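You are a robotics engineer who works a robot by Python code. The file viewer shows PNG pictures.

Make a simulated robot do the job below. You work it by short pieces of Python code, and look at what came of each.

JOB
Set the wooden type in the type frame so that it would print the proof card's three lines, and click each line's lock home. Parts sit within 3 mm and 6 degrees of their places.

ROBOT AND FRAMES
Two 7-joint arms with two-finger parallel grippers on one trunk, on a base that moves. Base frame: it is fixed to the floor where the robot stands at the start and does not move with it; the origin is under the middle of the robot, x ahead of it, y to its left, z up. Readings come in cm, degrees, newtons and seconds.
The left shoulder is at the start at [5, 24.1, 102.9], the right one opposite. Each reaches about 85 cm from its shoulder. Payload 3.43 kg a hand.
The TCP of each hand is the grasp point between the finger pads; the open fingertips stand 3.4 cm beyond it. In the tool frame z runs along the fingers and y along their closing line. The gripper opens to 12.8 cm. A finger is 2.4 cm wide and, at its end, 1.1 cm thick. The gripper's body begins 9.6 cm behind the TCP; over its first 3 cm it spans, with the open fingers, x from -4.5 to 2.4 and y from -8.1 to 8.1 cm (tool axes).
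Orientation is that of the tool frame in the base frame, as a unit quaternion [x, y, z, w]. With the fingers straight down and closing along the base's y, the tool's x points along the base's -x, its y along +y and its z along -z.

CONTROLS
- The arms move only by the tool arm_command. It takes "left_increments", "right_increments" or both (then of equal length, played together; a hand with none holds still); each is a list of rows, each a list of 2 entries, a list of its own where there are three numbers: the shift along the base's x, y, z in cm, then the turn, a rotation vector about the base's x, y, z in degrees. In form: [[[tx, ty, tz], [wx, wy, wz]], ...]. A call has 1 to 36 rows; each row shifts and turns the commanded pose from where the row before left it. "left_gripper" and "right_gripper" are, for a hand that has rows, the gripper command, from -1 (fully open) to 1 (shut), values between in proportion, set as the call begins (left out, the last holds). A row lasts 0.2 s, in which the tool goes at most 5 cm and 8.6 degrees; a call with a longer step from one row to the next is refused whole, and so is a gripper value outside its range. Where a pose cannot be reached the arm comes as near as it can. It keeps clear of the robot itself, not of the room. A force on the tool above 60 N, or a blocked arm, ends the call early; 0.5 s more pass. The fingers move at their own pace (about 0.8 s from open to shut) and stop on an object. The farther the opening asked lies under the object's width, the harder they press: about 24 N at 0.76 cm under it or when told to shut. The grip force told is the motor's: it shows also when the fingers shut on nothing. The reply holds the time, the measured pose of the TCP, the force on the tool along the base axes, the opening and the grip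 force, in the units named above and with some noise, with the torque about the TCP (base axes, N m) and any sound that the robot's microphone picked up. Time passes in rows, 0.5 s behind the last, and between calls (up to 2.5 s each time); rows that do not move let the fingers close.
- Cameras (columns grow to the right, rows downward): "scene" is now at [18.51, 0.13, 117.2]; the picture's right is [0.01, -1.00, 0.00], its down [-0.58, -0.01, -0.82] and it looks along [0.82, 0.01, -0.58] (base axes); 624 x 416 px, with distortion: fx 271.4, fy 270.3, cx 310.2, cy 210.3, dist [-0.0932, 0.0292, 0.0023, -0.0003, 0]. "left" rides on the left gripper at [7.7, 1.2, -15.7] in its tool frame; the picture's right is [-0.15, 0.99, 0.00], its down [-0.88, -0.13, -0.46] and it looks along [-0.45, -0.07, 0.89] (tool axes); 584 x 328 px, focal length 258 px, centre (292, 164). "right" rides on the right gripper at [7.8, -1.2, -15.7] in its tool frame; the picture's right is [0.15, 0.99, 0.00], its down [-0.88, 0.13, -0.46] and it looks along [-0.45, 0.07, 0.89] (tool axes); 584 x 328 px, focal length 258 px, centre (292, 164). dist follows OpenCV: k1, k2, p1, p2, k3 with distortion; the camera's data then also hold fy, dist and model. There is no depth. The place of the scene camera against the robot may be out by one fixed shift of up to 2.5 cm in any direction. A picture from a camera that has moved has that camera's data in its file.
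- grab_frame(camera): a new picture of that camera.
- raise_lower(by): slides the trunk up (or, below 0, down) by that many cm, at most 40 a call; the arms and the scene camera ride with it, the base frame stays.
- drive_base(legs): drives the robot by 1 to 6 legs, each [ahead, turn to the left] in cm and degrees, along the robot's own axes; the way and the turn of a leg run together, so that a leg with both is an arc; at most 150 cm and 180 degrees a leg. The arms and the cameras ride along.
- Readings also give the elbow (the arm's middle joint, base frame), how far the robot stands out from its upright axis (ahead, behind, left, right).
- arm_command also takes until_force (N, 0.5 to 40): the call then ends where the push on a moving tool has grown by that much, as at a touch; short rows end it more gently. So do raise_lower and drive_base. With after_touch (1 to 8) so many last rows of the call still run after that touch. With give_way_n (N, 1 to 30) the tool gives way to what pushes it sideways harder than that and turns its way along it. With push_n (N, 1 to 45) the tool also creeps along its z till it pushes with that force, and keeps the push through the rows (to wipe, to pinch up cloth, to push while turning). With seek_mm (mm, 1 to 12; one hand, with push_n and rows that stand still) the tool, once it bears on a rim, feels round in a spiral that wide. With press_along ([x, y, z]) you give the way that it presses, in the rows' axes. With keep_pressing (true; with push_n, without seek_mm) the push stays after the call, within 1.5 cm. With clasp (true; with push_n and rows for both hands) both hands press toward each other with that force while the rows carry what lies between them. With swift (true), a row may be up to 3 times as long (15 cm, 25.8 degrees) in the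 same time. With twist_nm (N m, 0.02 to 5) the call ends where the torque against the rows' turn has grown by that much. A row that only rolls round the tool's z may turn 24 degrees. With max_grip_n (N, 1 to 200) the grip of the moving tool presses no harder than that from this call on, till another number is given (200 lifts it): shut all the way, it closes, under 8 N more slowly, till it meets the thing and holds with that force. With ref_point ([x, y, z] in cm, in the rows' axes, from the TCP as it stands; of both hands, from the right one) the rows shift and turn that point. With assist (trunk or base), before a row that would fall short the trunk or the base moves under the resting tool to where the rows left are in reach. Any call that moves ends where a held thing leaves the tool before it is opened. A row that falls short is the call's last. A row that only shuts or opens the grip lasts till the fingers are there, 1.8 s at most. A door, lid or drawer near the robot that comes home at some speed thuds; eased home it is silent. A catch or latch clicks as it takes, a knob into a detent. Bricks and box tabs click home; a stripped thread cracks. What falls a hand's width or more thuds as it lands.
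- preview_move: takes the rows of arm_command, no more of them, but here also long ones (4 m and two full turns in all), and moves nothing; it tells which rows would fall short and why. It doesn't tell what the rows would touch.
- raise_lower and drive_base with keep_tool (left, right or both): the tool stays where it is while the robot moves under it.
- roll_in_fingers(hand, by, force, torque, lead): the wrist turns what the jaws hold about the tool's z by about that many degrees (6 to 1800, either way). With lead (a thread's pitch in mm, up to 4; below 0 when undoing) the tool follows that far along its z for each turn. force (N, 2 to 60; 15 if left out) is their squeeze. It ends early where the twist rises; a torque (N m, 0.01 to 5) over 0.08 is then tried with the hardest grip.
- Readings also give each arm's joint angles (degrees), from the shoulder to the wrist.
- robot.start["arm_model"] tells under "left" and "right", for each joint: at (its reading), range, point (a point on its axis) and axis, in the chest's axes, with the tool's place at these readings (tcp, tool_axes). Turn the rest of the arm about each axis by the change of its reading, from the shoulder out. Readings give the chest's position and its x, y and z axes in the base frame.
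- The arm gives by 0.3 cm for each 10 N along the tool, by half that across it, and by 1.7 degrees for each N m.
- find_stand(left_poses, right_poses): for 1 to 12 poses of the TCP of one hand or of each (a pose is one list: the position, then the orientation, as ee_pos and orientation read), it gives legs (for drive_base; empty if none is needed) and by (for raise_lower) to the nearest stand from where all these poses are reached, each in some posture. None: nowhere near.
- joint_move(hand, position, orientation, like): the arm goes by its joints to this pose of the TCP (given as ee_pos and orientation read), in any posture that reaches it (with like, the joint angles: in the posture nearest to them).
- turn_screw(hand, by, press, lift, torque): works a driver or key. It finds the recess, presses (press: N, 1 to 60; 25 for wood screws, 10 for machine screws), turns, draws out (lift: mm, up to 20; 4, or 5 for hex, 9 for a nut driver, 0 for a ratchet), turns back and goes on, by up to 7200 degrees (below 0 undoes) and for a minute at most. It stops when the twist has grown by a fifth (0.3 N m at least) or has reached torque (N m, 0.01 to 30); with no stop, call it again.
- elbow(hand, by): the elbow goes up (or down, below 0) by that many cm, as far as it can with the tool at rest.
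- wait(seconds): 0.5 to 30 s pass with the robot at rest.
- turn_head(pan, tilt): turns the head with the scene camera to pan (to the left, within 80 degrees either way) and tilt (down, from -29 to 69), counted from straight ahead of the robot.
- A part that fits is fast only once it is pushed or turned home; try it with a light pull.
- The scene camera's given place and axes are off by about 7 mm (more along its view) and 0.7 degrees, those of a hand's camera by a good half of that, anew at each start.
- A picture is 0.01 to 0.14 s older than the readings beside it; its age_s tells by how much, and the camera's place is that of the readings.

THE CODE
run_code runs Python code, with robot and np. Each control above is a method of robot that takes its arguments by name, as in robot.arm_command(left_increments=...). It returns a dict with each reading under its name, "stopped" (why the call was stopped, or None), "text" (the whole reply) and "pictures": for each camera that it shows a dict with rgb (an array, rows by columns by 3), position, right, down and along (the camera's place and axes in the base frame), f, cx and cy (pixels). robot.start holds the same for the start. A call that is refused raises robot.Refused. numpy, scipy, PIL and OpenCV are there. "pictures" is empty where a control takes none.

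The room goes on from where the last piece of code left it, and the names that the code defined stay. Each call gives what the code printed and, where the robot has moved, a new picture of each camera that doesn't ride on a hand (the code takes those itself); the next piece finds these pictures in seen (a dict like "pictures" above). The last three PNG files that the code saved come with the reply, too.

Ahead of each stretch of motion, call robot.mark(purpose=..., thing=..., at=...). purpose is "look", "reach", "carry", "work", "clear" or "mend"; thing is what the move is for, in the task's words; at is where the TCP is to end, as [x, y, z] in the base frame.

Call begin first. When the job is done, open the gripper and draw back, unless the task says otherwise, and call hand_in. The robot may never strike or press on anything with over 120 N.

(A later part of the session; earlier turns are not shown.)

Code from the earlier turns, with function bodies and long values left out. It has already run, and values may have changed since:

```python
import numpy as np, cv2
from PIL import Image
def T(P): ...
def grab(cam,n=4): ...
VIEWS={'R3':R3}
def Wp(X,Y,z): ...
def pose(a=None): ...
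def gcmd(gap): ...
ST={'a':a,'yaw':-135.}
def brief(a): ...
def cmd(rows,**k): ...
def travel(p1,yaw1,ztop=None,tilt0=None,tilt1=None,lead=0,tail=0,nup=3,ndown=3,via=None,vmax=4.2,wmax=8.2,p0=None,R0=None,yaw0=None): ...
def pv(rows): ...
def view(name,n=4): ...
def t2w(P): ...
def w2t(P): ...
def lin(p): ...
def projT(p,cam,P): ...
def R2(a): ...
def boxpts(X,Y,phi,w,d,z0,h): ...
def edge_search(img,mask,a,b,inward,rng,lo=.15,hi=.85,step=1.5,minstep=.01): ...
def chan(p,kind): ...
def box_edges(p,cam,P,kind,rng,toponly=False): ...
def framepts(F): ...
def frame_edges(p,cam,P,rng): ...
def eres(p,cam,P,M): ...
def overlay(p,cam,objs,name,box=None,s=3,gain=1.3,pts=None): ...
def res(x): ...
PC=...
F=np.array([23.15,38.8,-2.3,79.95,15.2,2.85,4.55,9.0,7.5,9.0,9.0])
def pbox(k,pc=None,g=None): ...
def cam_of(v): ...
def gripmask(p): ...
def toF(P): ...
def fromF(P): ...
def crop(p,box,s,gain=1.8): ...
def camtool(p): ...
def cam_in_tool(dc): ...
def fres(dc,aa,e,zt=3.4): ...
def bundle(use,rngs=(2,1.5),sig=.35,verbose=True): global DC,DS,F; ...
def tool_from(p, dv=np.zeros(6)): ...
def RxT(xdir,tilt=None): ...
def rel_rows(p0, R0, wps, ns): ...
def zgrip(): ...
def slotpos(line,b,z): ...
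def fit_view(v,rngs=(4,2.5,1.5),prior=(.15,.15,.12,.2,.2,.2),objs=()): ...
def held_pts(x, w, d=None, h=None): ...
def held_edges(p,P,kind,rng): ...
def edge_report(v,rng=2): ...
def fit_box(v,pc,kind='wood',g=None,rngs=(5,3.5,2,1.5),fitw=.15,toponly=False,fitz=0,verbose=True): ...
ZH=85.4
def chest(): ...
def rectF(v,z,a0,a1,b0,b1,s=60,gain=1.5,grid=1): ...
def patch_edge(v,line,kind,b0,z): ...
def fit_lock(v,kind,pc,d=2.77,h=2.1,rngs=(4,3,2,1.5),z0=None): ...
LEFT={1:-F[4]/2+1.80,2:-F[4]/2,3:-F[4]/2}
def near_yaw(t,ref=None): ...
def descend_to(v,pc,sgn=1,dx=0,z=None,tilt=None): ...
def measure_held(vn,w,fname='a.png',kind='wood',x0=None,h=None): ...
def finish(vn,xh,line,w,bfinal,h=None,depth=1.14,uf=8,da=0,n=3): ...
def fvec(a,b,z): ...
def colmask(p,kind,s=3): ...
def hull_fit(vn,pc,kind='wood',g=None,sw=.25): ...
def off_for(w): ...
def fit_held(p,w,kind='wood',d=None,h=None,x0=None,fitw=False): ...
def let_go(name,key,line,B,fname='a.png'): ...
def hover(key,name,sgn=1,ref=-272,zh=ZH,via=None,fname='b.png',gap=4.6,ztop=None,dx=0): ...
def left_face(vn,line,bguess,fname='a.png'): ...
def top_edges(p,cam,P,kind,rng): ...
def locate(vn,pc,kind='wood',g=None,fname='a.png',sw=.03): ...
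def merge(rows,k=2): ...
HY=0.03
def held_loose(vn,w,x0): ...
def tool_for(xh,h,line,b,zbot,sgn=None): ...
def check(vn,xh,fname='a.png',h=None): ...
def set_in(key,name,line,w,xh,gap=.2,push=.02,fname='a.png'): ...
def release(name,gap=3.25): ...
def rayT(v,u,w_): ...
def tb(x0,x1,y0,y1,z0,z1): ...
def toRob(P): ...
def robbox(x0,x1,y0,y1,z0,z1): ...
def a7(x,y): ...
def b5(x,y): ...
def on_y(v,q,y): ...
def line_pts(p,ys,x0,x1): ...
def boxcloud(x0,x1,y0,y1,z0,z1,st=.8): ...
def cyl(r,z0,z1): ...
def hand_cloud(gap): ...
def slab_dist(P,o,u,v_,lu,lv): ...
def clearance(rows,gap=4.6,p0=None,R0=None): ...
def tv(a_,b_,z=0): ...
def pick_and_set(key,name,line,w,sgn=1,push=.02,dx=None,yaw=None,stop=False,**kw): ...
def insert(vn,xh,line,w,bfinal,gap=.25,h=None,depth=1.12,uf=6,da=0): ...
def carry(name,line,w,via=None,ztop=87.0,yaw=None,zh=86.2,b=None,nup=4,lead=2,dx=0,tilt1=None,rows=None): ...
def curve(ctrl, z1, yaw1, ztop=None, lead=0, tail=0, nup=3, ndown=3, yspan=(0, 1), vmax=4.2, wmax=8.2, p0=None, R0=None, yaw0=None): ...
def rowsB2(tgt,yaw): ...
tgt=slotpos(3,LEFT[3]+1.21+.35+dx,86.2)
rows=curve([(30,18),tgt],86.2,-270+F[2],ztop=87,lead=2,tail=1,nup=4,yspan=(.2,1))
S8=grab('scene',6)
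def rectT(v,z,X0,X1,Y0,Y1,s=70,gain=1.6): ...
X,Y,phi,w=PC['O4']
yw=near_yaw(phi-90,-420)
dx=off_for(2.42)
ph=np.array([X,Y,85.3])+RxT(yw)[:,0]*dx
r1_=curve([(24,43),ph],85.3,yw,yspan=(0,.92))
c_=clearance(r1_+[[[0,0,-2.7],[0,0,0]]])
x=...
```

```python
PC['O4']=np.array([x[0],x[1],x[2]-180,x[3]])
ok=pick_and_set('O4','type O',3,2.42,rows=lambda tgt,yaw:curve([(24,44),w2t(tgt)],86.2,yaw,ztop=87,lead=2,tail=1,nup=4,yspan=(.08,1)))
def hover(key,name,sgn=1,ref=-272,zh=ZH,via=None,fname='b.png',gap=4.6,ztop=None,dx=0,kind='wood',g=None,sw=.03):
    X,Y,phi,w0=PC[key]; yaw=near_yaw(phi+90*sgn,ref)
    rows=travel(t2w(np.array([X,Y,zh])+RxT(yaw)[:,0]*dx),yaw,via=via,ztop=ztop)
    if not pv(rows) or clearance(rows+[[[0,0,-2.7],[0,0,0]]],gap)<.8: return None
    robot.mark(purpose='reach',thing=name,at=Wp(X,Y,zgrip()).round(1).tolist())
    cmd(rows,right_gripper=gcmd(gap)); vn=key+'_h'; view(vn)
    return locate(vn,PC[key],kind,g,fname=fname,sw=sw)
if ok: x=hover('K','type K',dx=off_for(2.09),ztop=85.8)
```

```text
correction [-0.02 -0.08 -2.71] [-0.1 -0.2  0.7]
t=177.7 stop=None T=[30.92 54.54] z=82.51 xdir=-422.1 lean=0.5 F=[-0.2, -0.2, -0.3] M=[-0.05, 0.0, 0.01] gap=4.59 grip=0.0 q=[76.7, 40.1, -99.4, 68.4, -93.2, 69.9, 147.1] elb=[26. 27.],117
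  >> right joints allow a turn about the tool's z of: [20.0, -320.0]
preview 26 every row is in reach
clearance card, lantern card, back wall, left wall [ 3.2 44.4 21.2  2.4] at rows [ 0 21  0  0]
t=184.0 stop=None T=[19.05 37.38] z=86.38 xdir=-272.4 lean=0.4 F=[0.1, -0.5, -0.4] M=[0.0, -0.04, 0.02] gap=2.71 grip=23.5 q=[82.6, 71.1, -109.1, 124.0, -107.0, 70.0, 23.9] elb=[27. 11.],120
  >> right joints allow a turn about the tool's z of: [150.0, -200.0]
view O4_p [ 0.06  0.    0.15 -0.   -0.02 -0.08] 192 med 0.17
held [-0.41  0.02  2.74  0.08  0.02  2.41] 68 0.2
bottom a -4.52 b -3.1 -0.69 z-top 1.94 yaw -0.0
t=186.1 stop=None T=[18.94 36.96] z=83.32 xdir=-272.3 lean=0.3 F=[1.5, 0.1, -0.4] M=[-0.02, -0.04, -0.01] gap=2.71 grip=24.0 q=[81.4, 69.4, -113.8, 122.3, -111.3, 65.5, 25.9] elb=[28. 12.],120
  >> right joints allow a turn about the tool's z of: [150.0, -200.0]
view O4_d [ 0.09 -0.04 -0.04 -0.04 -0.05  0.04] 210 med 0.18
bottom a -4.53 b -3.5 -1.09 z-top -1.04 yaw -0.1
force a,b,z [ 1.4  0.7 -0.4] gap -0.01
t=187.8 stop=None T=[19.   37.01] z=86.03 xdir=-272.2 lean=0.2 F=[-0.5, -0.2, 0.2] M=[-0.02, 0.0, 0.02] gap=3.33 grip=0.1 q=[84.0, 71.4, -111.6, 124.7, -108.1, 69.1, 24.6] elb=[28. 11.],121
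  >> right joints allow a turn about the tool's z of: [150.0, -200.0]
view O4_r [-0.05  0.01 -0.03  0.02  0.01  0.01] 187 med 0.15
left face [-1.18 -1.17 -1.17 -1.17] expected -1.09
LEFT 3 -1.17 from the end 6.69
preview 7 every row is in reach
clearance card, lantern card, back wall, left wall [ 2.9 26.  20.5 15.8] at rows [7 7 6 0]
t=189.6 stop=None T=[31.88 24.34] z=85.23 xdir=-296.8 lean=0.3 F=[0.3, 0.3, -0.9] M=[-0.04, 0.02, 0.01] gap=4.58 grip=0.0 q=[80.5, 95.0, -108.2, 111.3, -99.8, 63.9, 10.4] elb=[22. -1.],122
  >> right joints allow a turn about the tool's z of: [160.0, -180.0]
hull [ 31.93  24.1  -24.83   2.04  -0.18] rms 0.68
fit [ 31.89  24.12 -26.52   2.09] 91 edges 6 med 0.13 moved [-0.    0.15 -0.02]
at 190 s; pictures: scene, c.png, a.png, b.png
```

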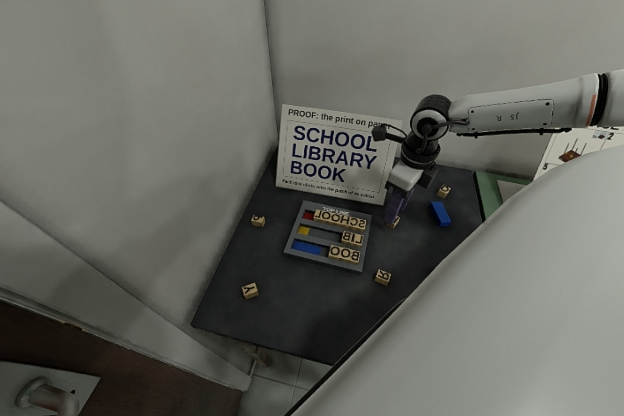

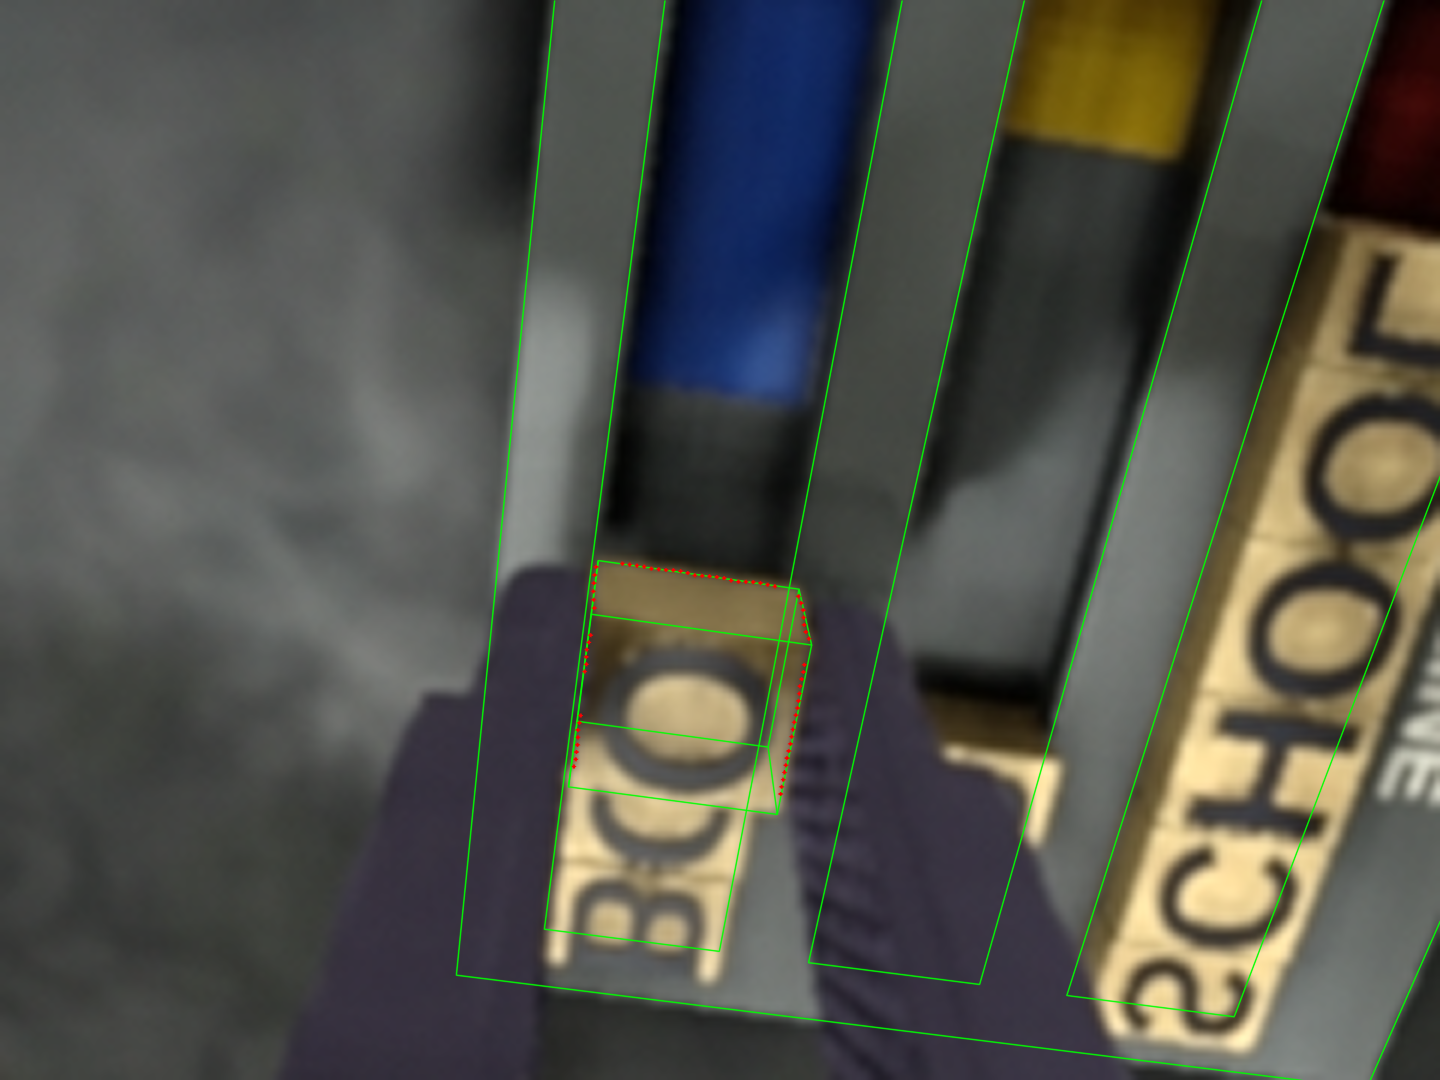

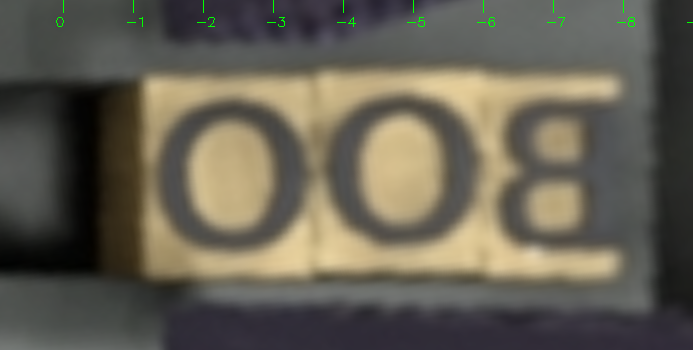

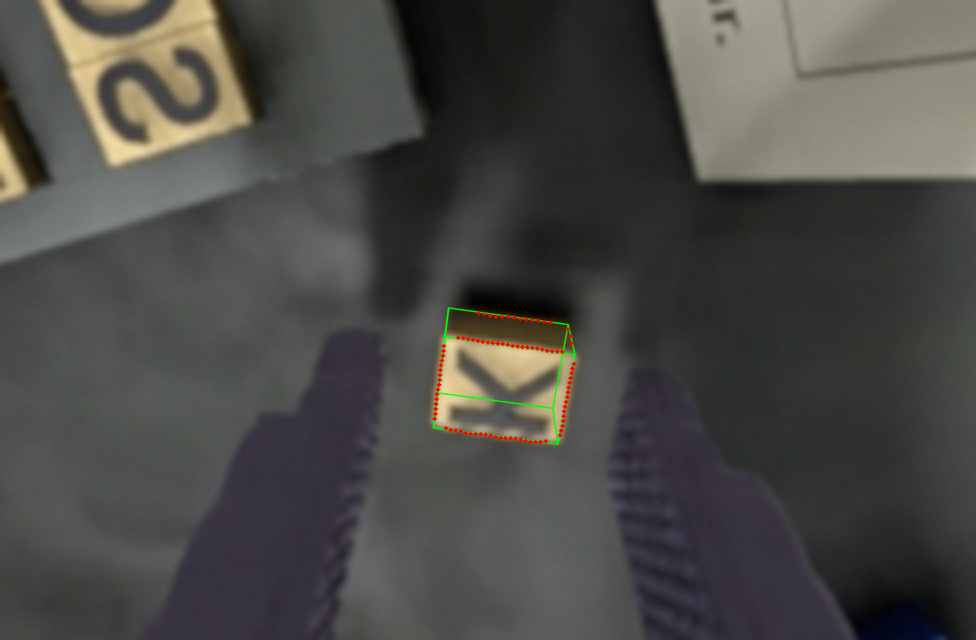

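```python
PC['K']=x
ok=pick_and_set('K','type K',3,2.09,push=-.02)
if ok:
    robot.mark(purpose='reach',thing='type R',at=Wp(PC['R1'][0],PC['R1'][1],82.6).round(1).tolist())
    print(T(ST['a']['right_ee_pos']))
```

```text
correction [ 0.12 -0.09 -2.74] [-0.2 -0.1  0.3]
t=190.6 stop=None T=[32.11 24.39] z=82.50 xdir=-296.2 lean=0.3 F=[0.5, -0.2, -0.3] M=[-0.01, -0.03, 0.0] gap=4.58 grip=0.1 q=[77.7, 92.0, -110.4, 108.2, -101.0, 59.3, 10.7] elb=[23.  1.],122
  >> right joints allow a turn about the tool's z of: [160.0, -180.0]
preview 10 every row is in reach
clearance card, lantern card, back wall, left wall [ 3.  26.  20.5 12.7] at rows [0 0 0 8]
t=193.7 stop=None T=[19.3  39.81] z=86.29 xdir=-272.6 lean=0.5 F=[0.7, -0.4, -0.2] M=[0.0, -0.02, 0.02] gap=2.71 grip=23.4 q=[82.9, 66.8, -108.8, 120.2, -105.5, 69.5, 24.4] elb=[28. 13.],121
  >> right joints allow a turn about the tool's z of: [150.0, -200.0]
view K_p [ 0.05 -0.04 -0.15 -0.04 -0.02 -0.05] 181 med 0.18
held [-0.5   0.03  2.73  0.07  0.01  2.08] 86 0.16
bottom a -4.42 b -0.69 1.4 z-top 1.89 yaw -0.3
t=195.8 stop=None T=[19.21 39.46] z=83.40 xdir=-272.3 lean=0.5 F=[2.4, -0.3, 2.0] M=[0.01, -0.04, -0.03] gap=2.71 grip=23.9 q=[79.1, 65.2, -110.2, 118.6, -110.2, 66.6, 26.3] elb=[28. 14.],120
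  >> right joints allow a turn about the tool's z of: [150.0, -200.0]
view K_d [ 0.05  0.02  0.02 -0.1  -0.04 -0.11] 193 med 0.2
bottom a -4.51 b -1.12 0.96 z-top -1.03 yaw -0.0
force a,b,z [2.3 0.6 2. ] gap 0.04
t=197.5 stop=None T=[19.09 39.08] z=85.85 xdir=-272.3 lean=0.5 F=[0.6, 0.1, -1.1] M=[-0.01, 0.0, -0.02] gap=3.3 grip=0.2 q=[81.4, 67.0, -108.4, 121.2, -107.8, 69.8, 25.7] elb=[28. 13.],121
  >> right joints allow a turn about the tool's z of: [150.0, -200.0]
view K_r [0.05 0.03 0.04 0.07 0.   0.03] 192 med 0.15
left face [0.91 0.91 0.92 0.93] expected 0.96
LEFT 3 0.91 from the end 8.77
[19.09053601 39.08243892]
at 197 s; pictures: scene, c.png, a.png
```

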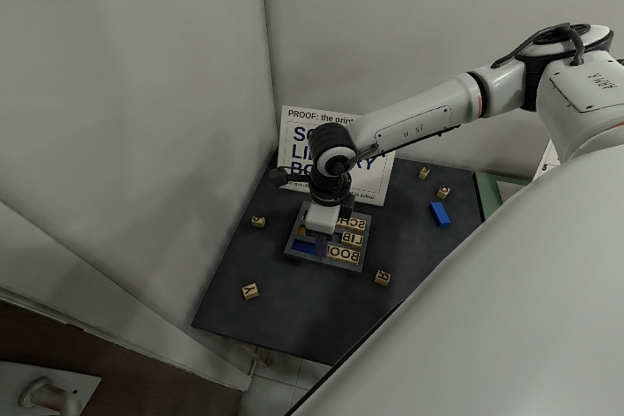

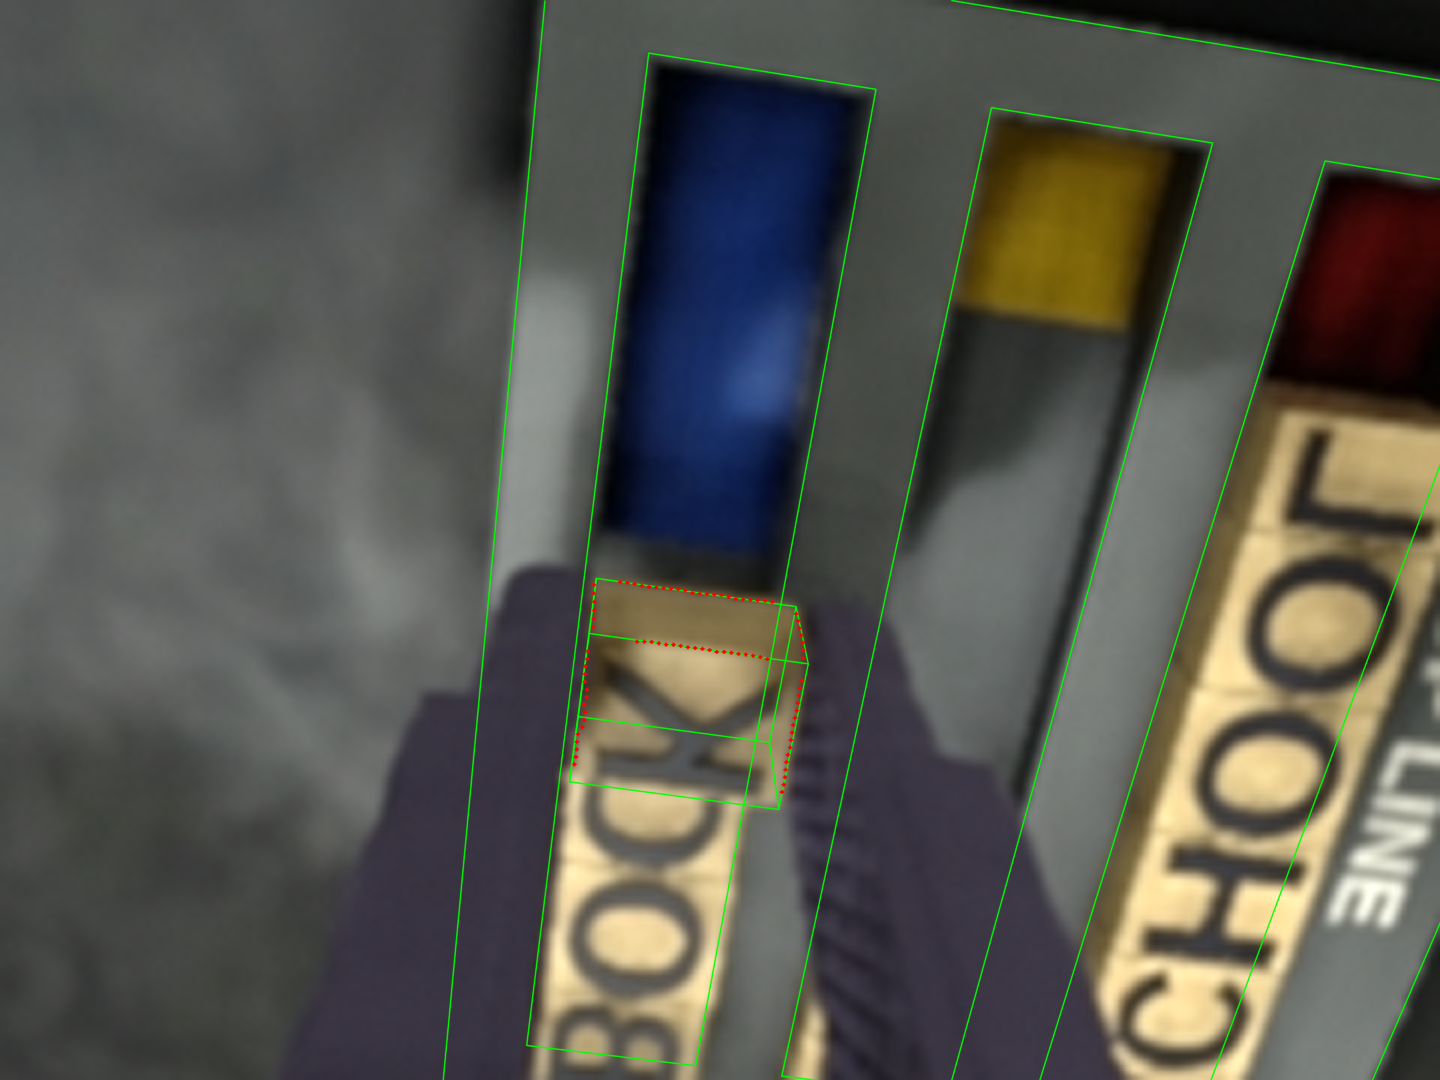

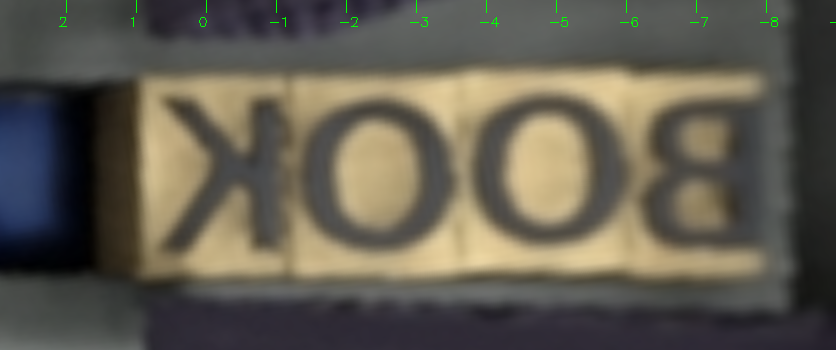

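```python
a=robot.drive_base(legs=[[-13,0]]); ST['a']=a; brief(a)
c,Rc=chest(); print('shoulder',w2t(c+Rc@[5,-24.1,0]).round(1))
PC['R1']=np.array([16.0,25.52,-103.2,1.95])
x=hover('R1','type R',dx=off_for(1.95),ref=-350)
```

```text
t=199.0 stop=None T=[11.76 28.66] z=85.82 xdir=-272.3 lean=0.5 F=[-0.4, 0.0, -0.1] M=[0.01, 0.0, 0.02] gap=3.3 grip=0.1 q=[81.4, 67.0, -108.4, 121.2, -107.7, 69.8, 25.7] elb=[21.  2.],120
shoulder [-10.    7.  123.1]
preview 15 every row is in reach
clearance card, lantern card, back wall, left wall [17.9 33.4 32.6 23.8] at rows [15 15 14  1]
t=202.8 stop=None T=[16.35 25.59] z=85.44 xdir=-373.3 lean=0.3 F=[0.8, -0.1, 0.0] M=[-0.05, 0.01, -0.01] gap=4.61 grip=0.1 q=[76.4, 75.3, -102.6, 117.5, -105.9, 68.9, 114.1] elb=[20. -2.],120
  >> right joints allow a turn about the tool's z of: [60.0, -280.0]
hull [  16.02   25.42 -103.96    1.91    0.2 ] rms 0.42
fit [  15.97   25.46 -103.08    1.97] 85 edges 6 med 0.18 moved [-0.03 -0.06  0.12]
at 203 s; pictures: scene, b.png
```

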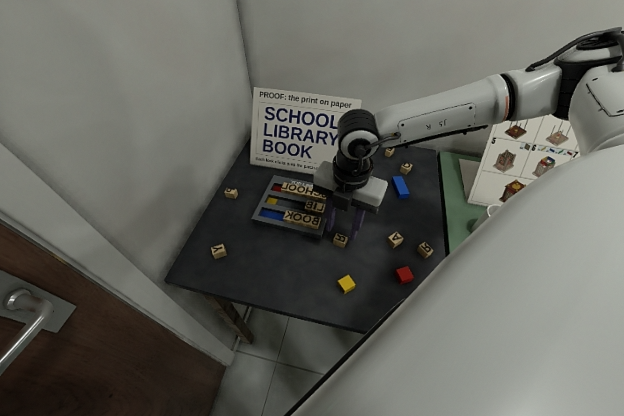

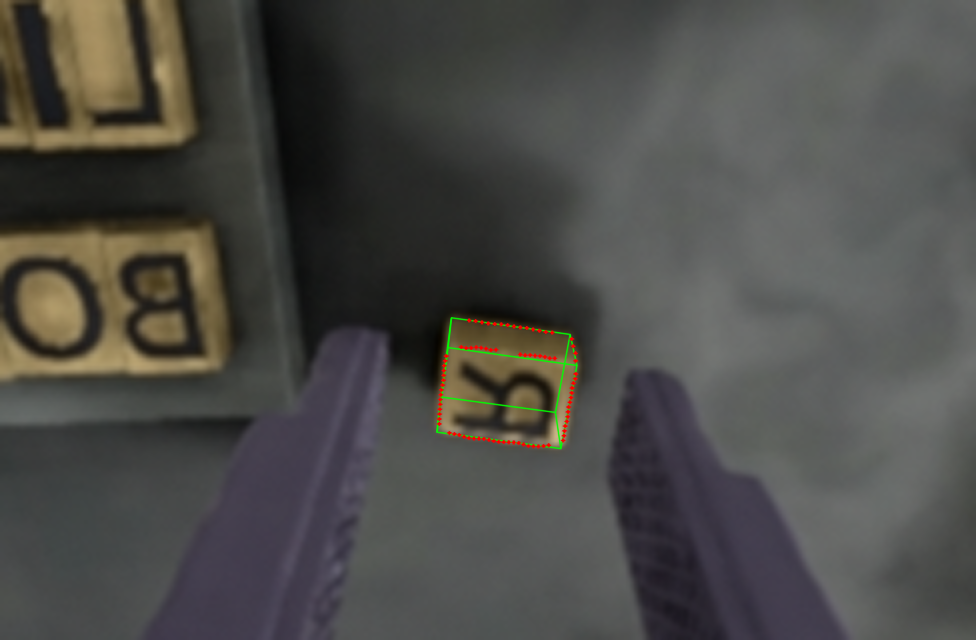

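```python
PC['R1']=x
ok=pick_and_set('R1','type R',2,1.96)
if ok:
    PC['A']=np.array([19.05,12.75,137.8,2.28])
    x=hover('A','type A',dx=off_for(2.29),ref=-180,ztop=85.8)
```

```text
correction [-0.2 -0.2 -2.8] [-0.2  0.1  0.2]
t=203.9 stop=None T=[16.29 25.3 ] z=82.58 xdir=-373.3 lean=0.1 F=[0.0, 0.1, -0.6] M=[0.01, 0.0, -0.01] gap=4.61 grip=0.0 q=[72.9, 73.6, -104.0, 115.4, -108.9, 65.0, 115.1] elb=[20. -1.],120
  >> right joints allow a turn about the tool's z of: [50.0, -290.0]
preview 18 every row is in reach
clearance card, lantern card, back wall, left wall [11.5 33.8 29.3 14.8] at rows [17  0 16 16]
t=208.4 stop=None T=[23.5  37.73] z=86.24 xdir=-272.2 lean=0.3 F=[0.1, -0.1, -0.2] M=[0.01, 0.01, 0.01] gap=2.68 grip=24.0 q=[80.2, 54.1, -100.2, 86.6, -95.4, 71.5, 1.5] elb=[21.  9.],120
  >> right joints allow a turn about the tool's z of: [170.0, -170.0]
view R1_p [-0.01 -0.06  0.05  0.04  0.04 -0.  ] 178 med 0.14
held [-0.49  0.03  2.72  0.08  0.11  1.95] 76 0.16
bottom a -0.01 b -2.54 -0.59 z-top 1.87 yaw -0.0
t=210.5 stop=None T=[23.59 37.21] z=83.23 xdir=-272.3 lean=0.1 F=[-0.1, 0.3, 3.0] M=[-0.02, -0.03, 0.01] gap=2.68 grip=23.8 q=[78.9, 53.1, -103.3, 84.4, -94.8, 67.4, 0.6] elb=[21. 10.],118
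  >> right joints allow a turn about the tool's z of: [170.0, -170.0]
view R1_d [-0.04 -0.07 -0.05 -0.11 -0.04  0.05] 176 med 0.14
bottom a 0.0 b -2.95 -1.0 z-top -1.09 yaw -0.1
force a,b,z [-0.2  0.2  3. ] gap 0.16
view R1_d [-0.04 -0.07 -0.05 -0.1  -0.04  0.04] 176 med 0.14
bottom a 0.0 b -2.96 -1.01 z-top -1.09 yaw -0.1
NOT SEATED
at 211 s; pictures: scene, c.png, a.png
```

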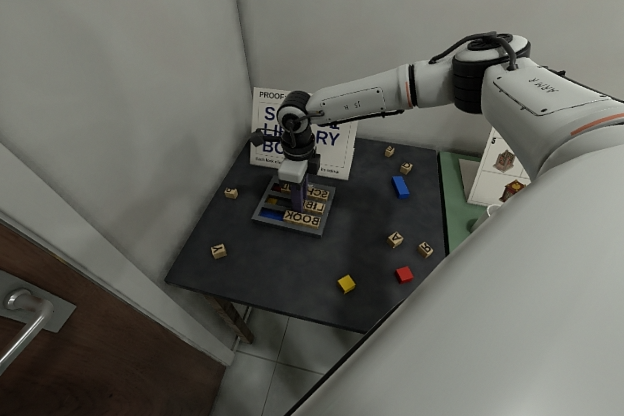

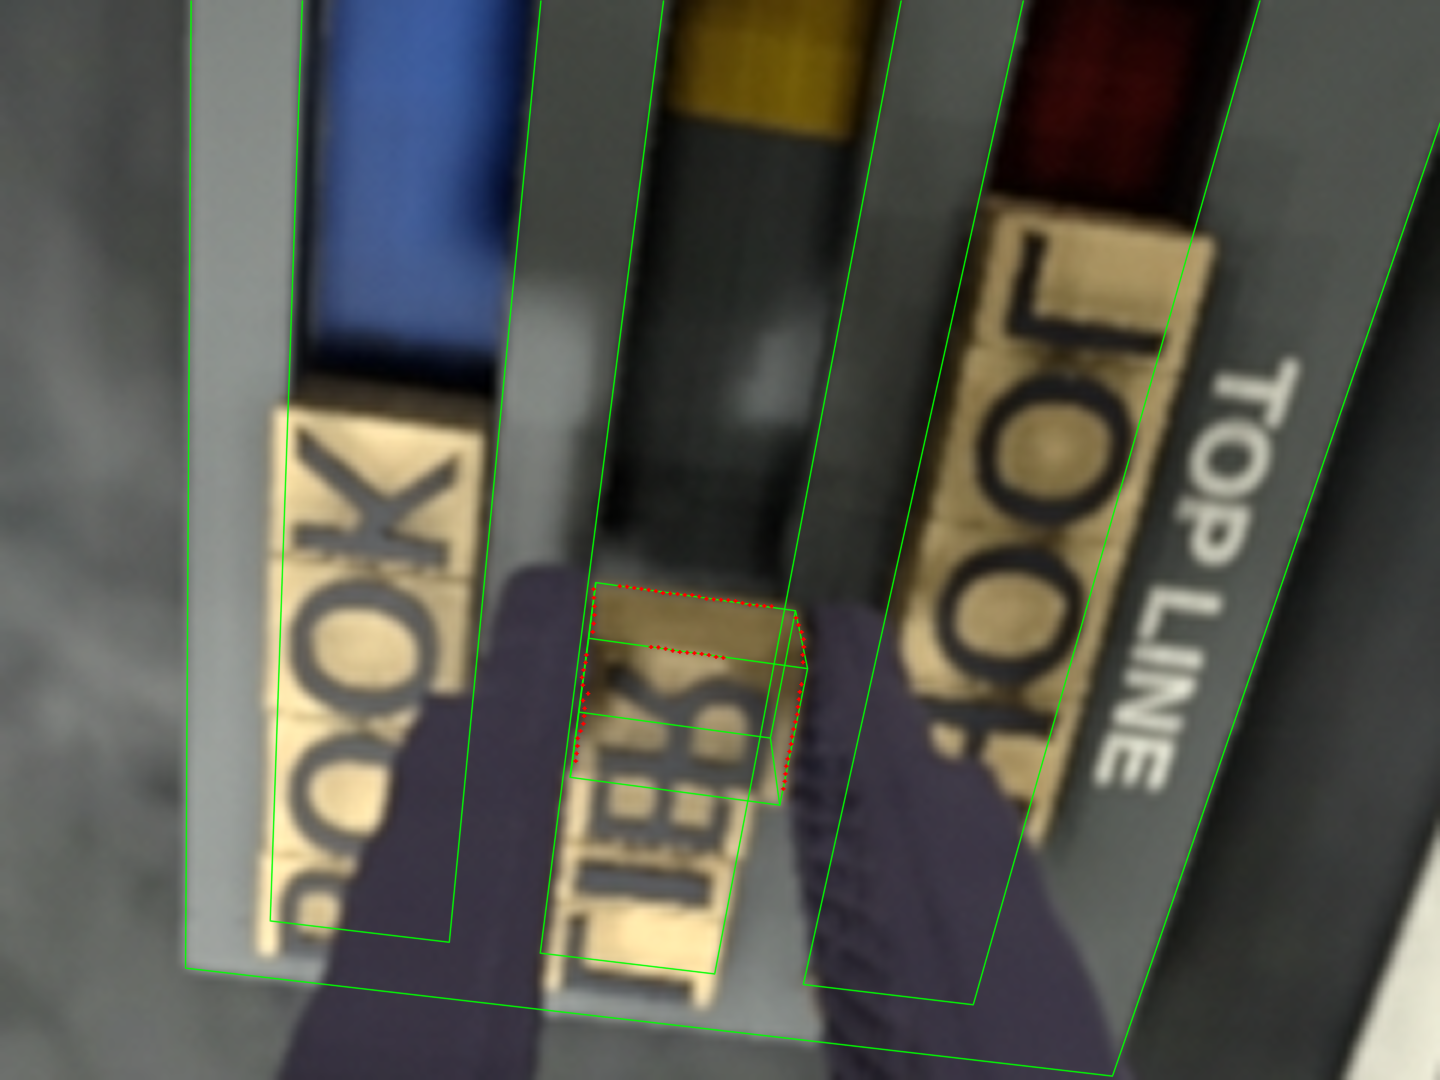

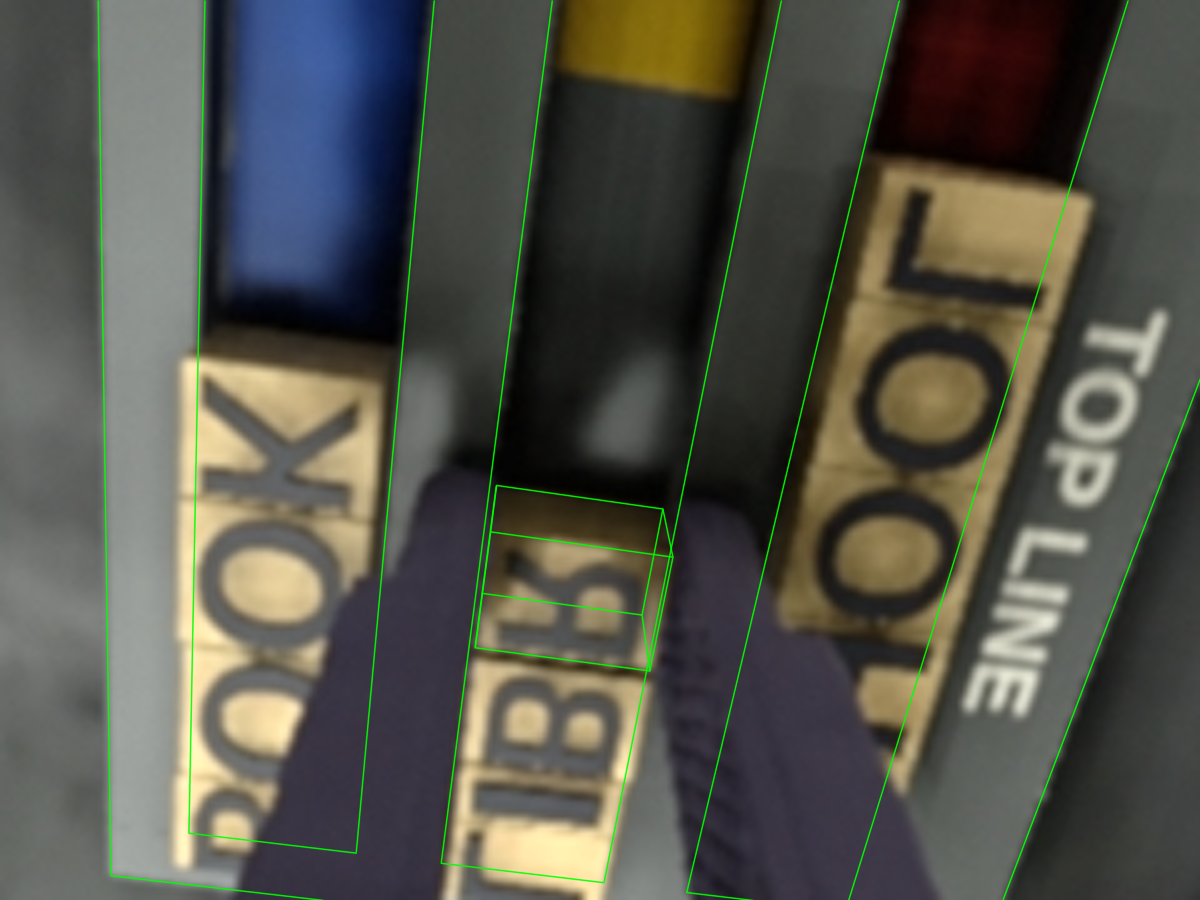

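```python
p,_=pose(); robot.mark(purpose='carry',thing='type R to line 2',at=(p+np.array(fvec(0,-.17,0))).round(1).tolist())
a=cmd([[fvec(0,-.085,0),[0,0,0]]]*2,until_force=6)
B=check('R1_e',ST['xh'],'b.png')
print(B[2:,1].mean()-LEFT[2])
```

```text
t=211.3 stop=None T=[23.73 36.93] z=83.27 xdir=-272.3 lean=0.0 F=[-0.9, 1.4, 2.0] M=[0.03, -0.04, 0.02] gap=2.68 grip=23.6 q=[78.9, 53.5, -103.3, 84.8, -94.9, 67.2, 0.6] elb=[21.  9.],119
  >> right joints allow a turn about the tool's z of: [170.0, -170.0]
view R1_e [-0.01 -0.02 -0.05 -0.12 -0.02  0.02] 176 med 0.15
bottom a 0.04 b -3.09 -1.14 z-top -1.08 yaw -0.0
0.019263686368215183
at 211 s; pictures: scene, b.png
```

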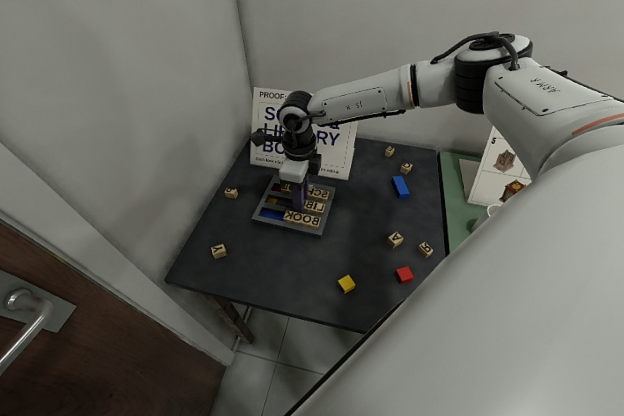

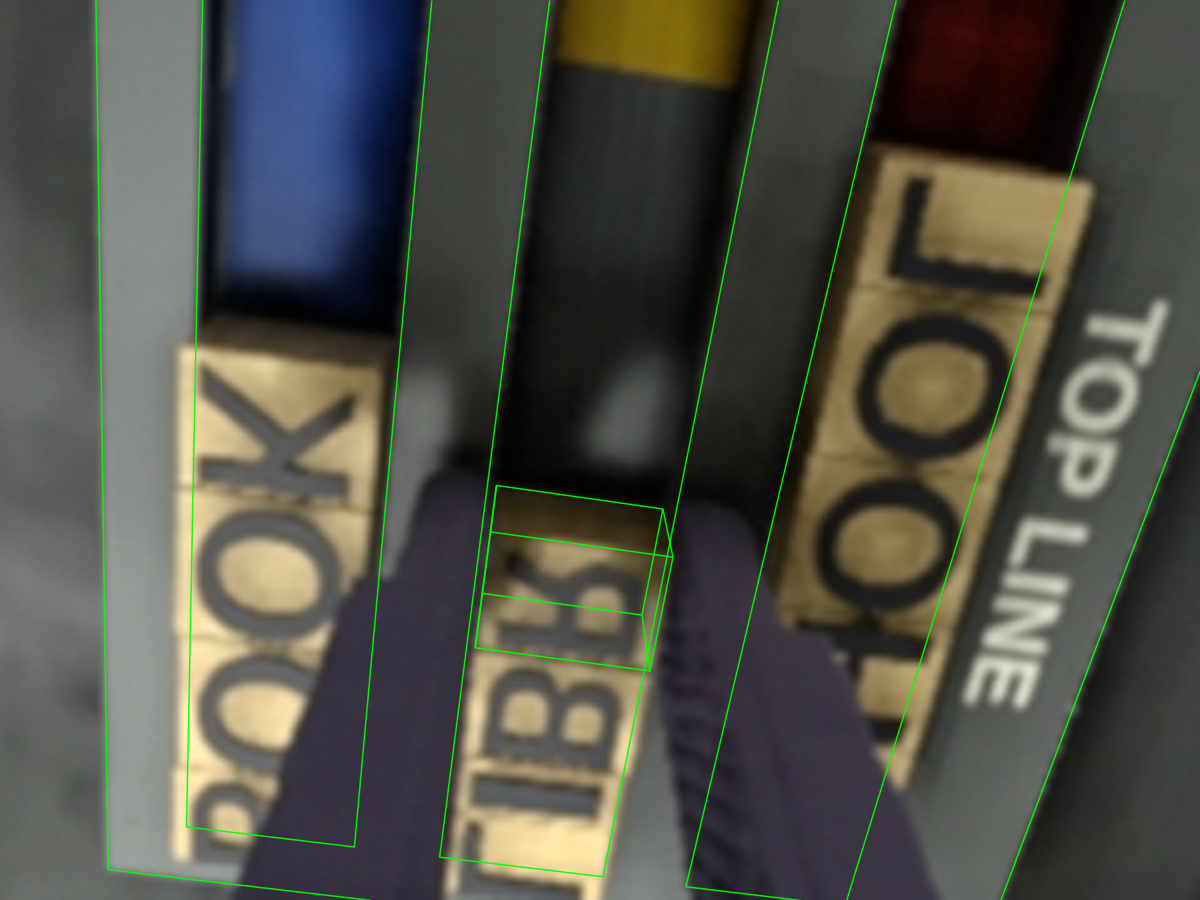

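```python
let_go('type R','R1',2,B)
PC['A']=np.array([19.05,12.75,137.8,2.28])
x=hover('A','type A',dx=off_for(2.29),ref=-180,ztop=85.8)
```

```text
t=212.7 stop=None T=[23.51 36.86] z=85.94 xdir=-272.3 lean=0.4 F=[0.3, -0.4, 0.2] M=[-0.01, -0.01, 0.01] gap=3.29 grip=0.0 q=[81.3, 55.2, -102.1, 87.2, -93.8, 70.5, 0.7] elb=[21.  9.],120
  >> right joints allow a turn about the tool's z of: [170.0, -170.0]
view R1_r [ 0.08 -0.1  -0.04 -0.13  0.08  0.09] 169 med 0.13
left face [-1.23 -1.21 -1.21 -1.21] expected -1.14
LEFT 2 -1.21 from the end 6.64
preview 20 every row is in reach
clearance card, lantern card, back wall, left wall [10.7 21.6 29.4 15.8] at rows [ 0 20  0  0]
t=217.1 stop=None T=[18.94 12.65] z=85.19 xdir=-132.2 lean=0.3 F=[0.5, -0.6, 0.2] M=[-0.05, 0.01, 0.02] gap=4.61 grip=0.0 q=[75.1, 99.5, -107.3, 123.3, -106.9, 61.9, -144.8] elb=[ 14. -13.],123
  >> right joints allow a turn about the tool's z of: [320.0, -20.0]
hull [ 19.05  12.7  136.98   2.27   0.78] rms 0.3
fit [ 19.05  12.67 138.08   2.28] 92 edges 7 med 0.11 moved [-0.   -0.08  0.28]
at 217 s; pictures: scene, a.png, b.png
```

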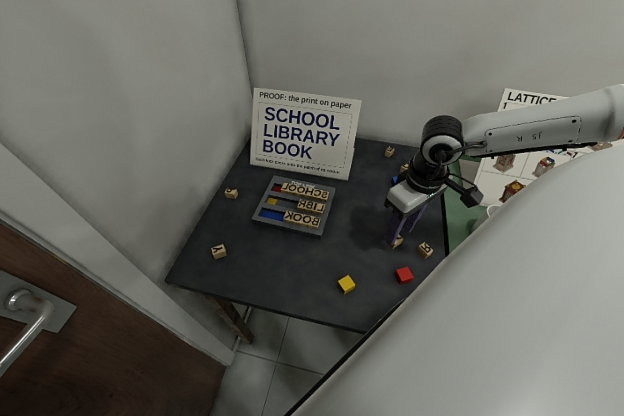

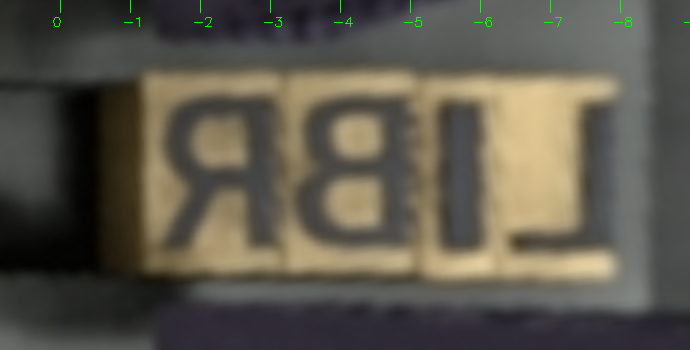

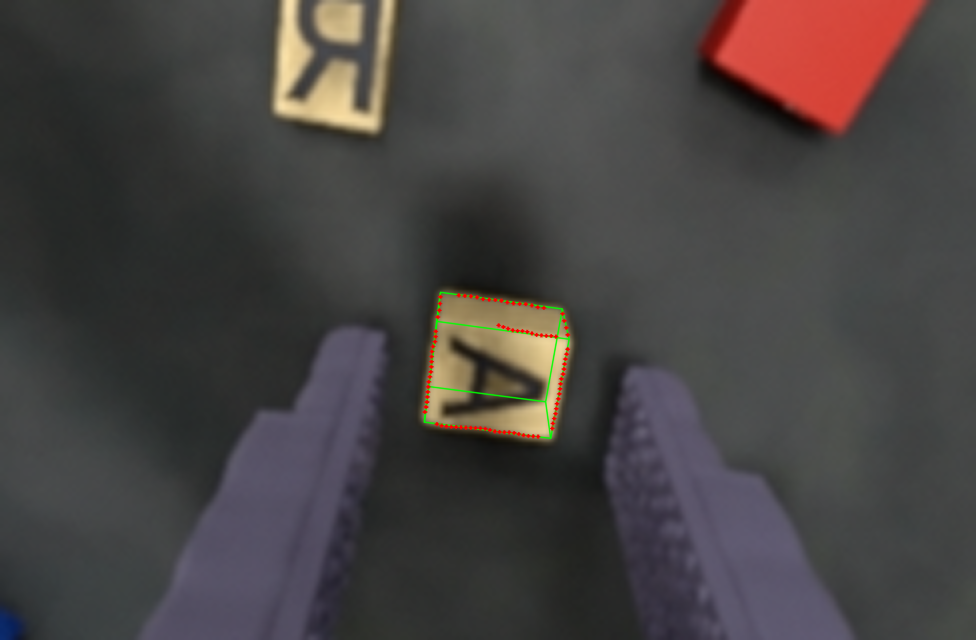

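```python
PC['A']=x
ok=pick_and_set('A','type A',2,2.29,push=.04)
print(ok)
```

```text
correction [-0.06 -0.12 -2.51] [-0.3  0.1  0.3]
t=218.2 stop=None T=[18.8  12.44] z=82.72 xdir=-131.8 lean=0.3 F=[0.4, 0.5, 0.1] M=[0.01, -0.02, -0.02] gap=4.61 grip=0.1 q=[72.5, 96.4, -109.6, 120.6, -108.9, 58.2, -143.5] elb=[ 15. -12.],123
  >> right joints allow a turn about the tool's z of: [310.0, -20.0]
preview 23 every row is in reach
clearance card, lantern card, back wall, left wall [11.4 22.5 29.2 12.9] at rows [22  0 21 21]
t=223.9 stop=None T=[23.8  39.48] z=86.14 xdir=-272.4 lean=0.4 F=[0.6, 0.7, 0.5] M=[-0.01, 0.01, 0.02] gap=2.69 grip=23.9 q=[81.7, 50.6, -101.6, 82.4, -93.4, 71.4, 0.6] elb=[21. 11.],120
  >> right joints allow a turn about the tool's z of: [170.0, -170.0]
view A_p [ 0.04 -0.01  0.01  0.02 -0.05 -0.11] 206 med 0.16
held [-0.47  0.02  2.74  0.05 -0.19  2.28] 90 0.23
bottom a 0.16 b -0.84 1.45 z-top 1.79 yaw -0.2
t=226.0 stop=None T=[23.67 39.18] z=83.58 xdir=-272.3 lean=0.0 F=[0.1, 0.3, 3.2] M=[0.08, 0.05, 0.02] gap=2.69 grip=23.6 q=[78.6, 49.7, -102.0, 80.3, -93.9, 68.4, -0.3] elb=[20. 12.],119
  >> right joints allow a turn about the tool's z of: [170.0, -170.0]
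view A_d [-0.03  0.04  0.03 -0.14 -0.   -0.02] 196 med 0.12
bottom a 0.01 b -1.13 1.15 z-top -0.88 yaw -0.1
force a,b,z [-0.   0.3  3.2] gap 0.08
view A_d [-0.03  0.04  0.03 -0.14 -0.   -0.01] 200 med 0.11
bottom a 0.01 b -1.13 1.15 z-top -0.88 yaw -0.1
NOT SEATED
False
at 226 s; pictures: scene, c.png, a.png
```

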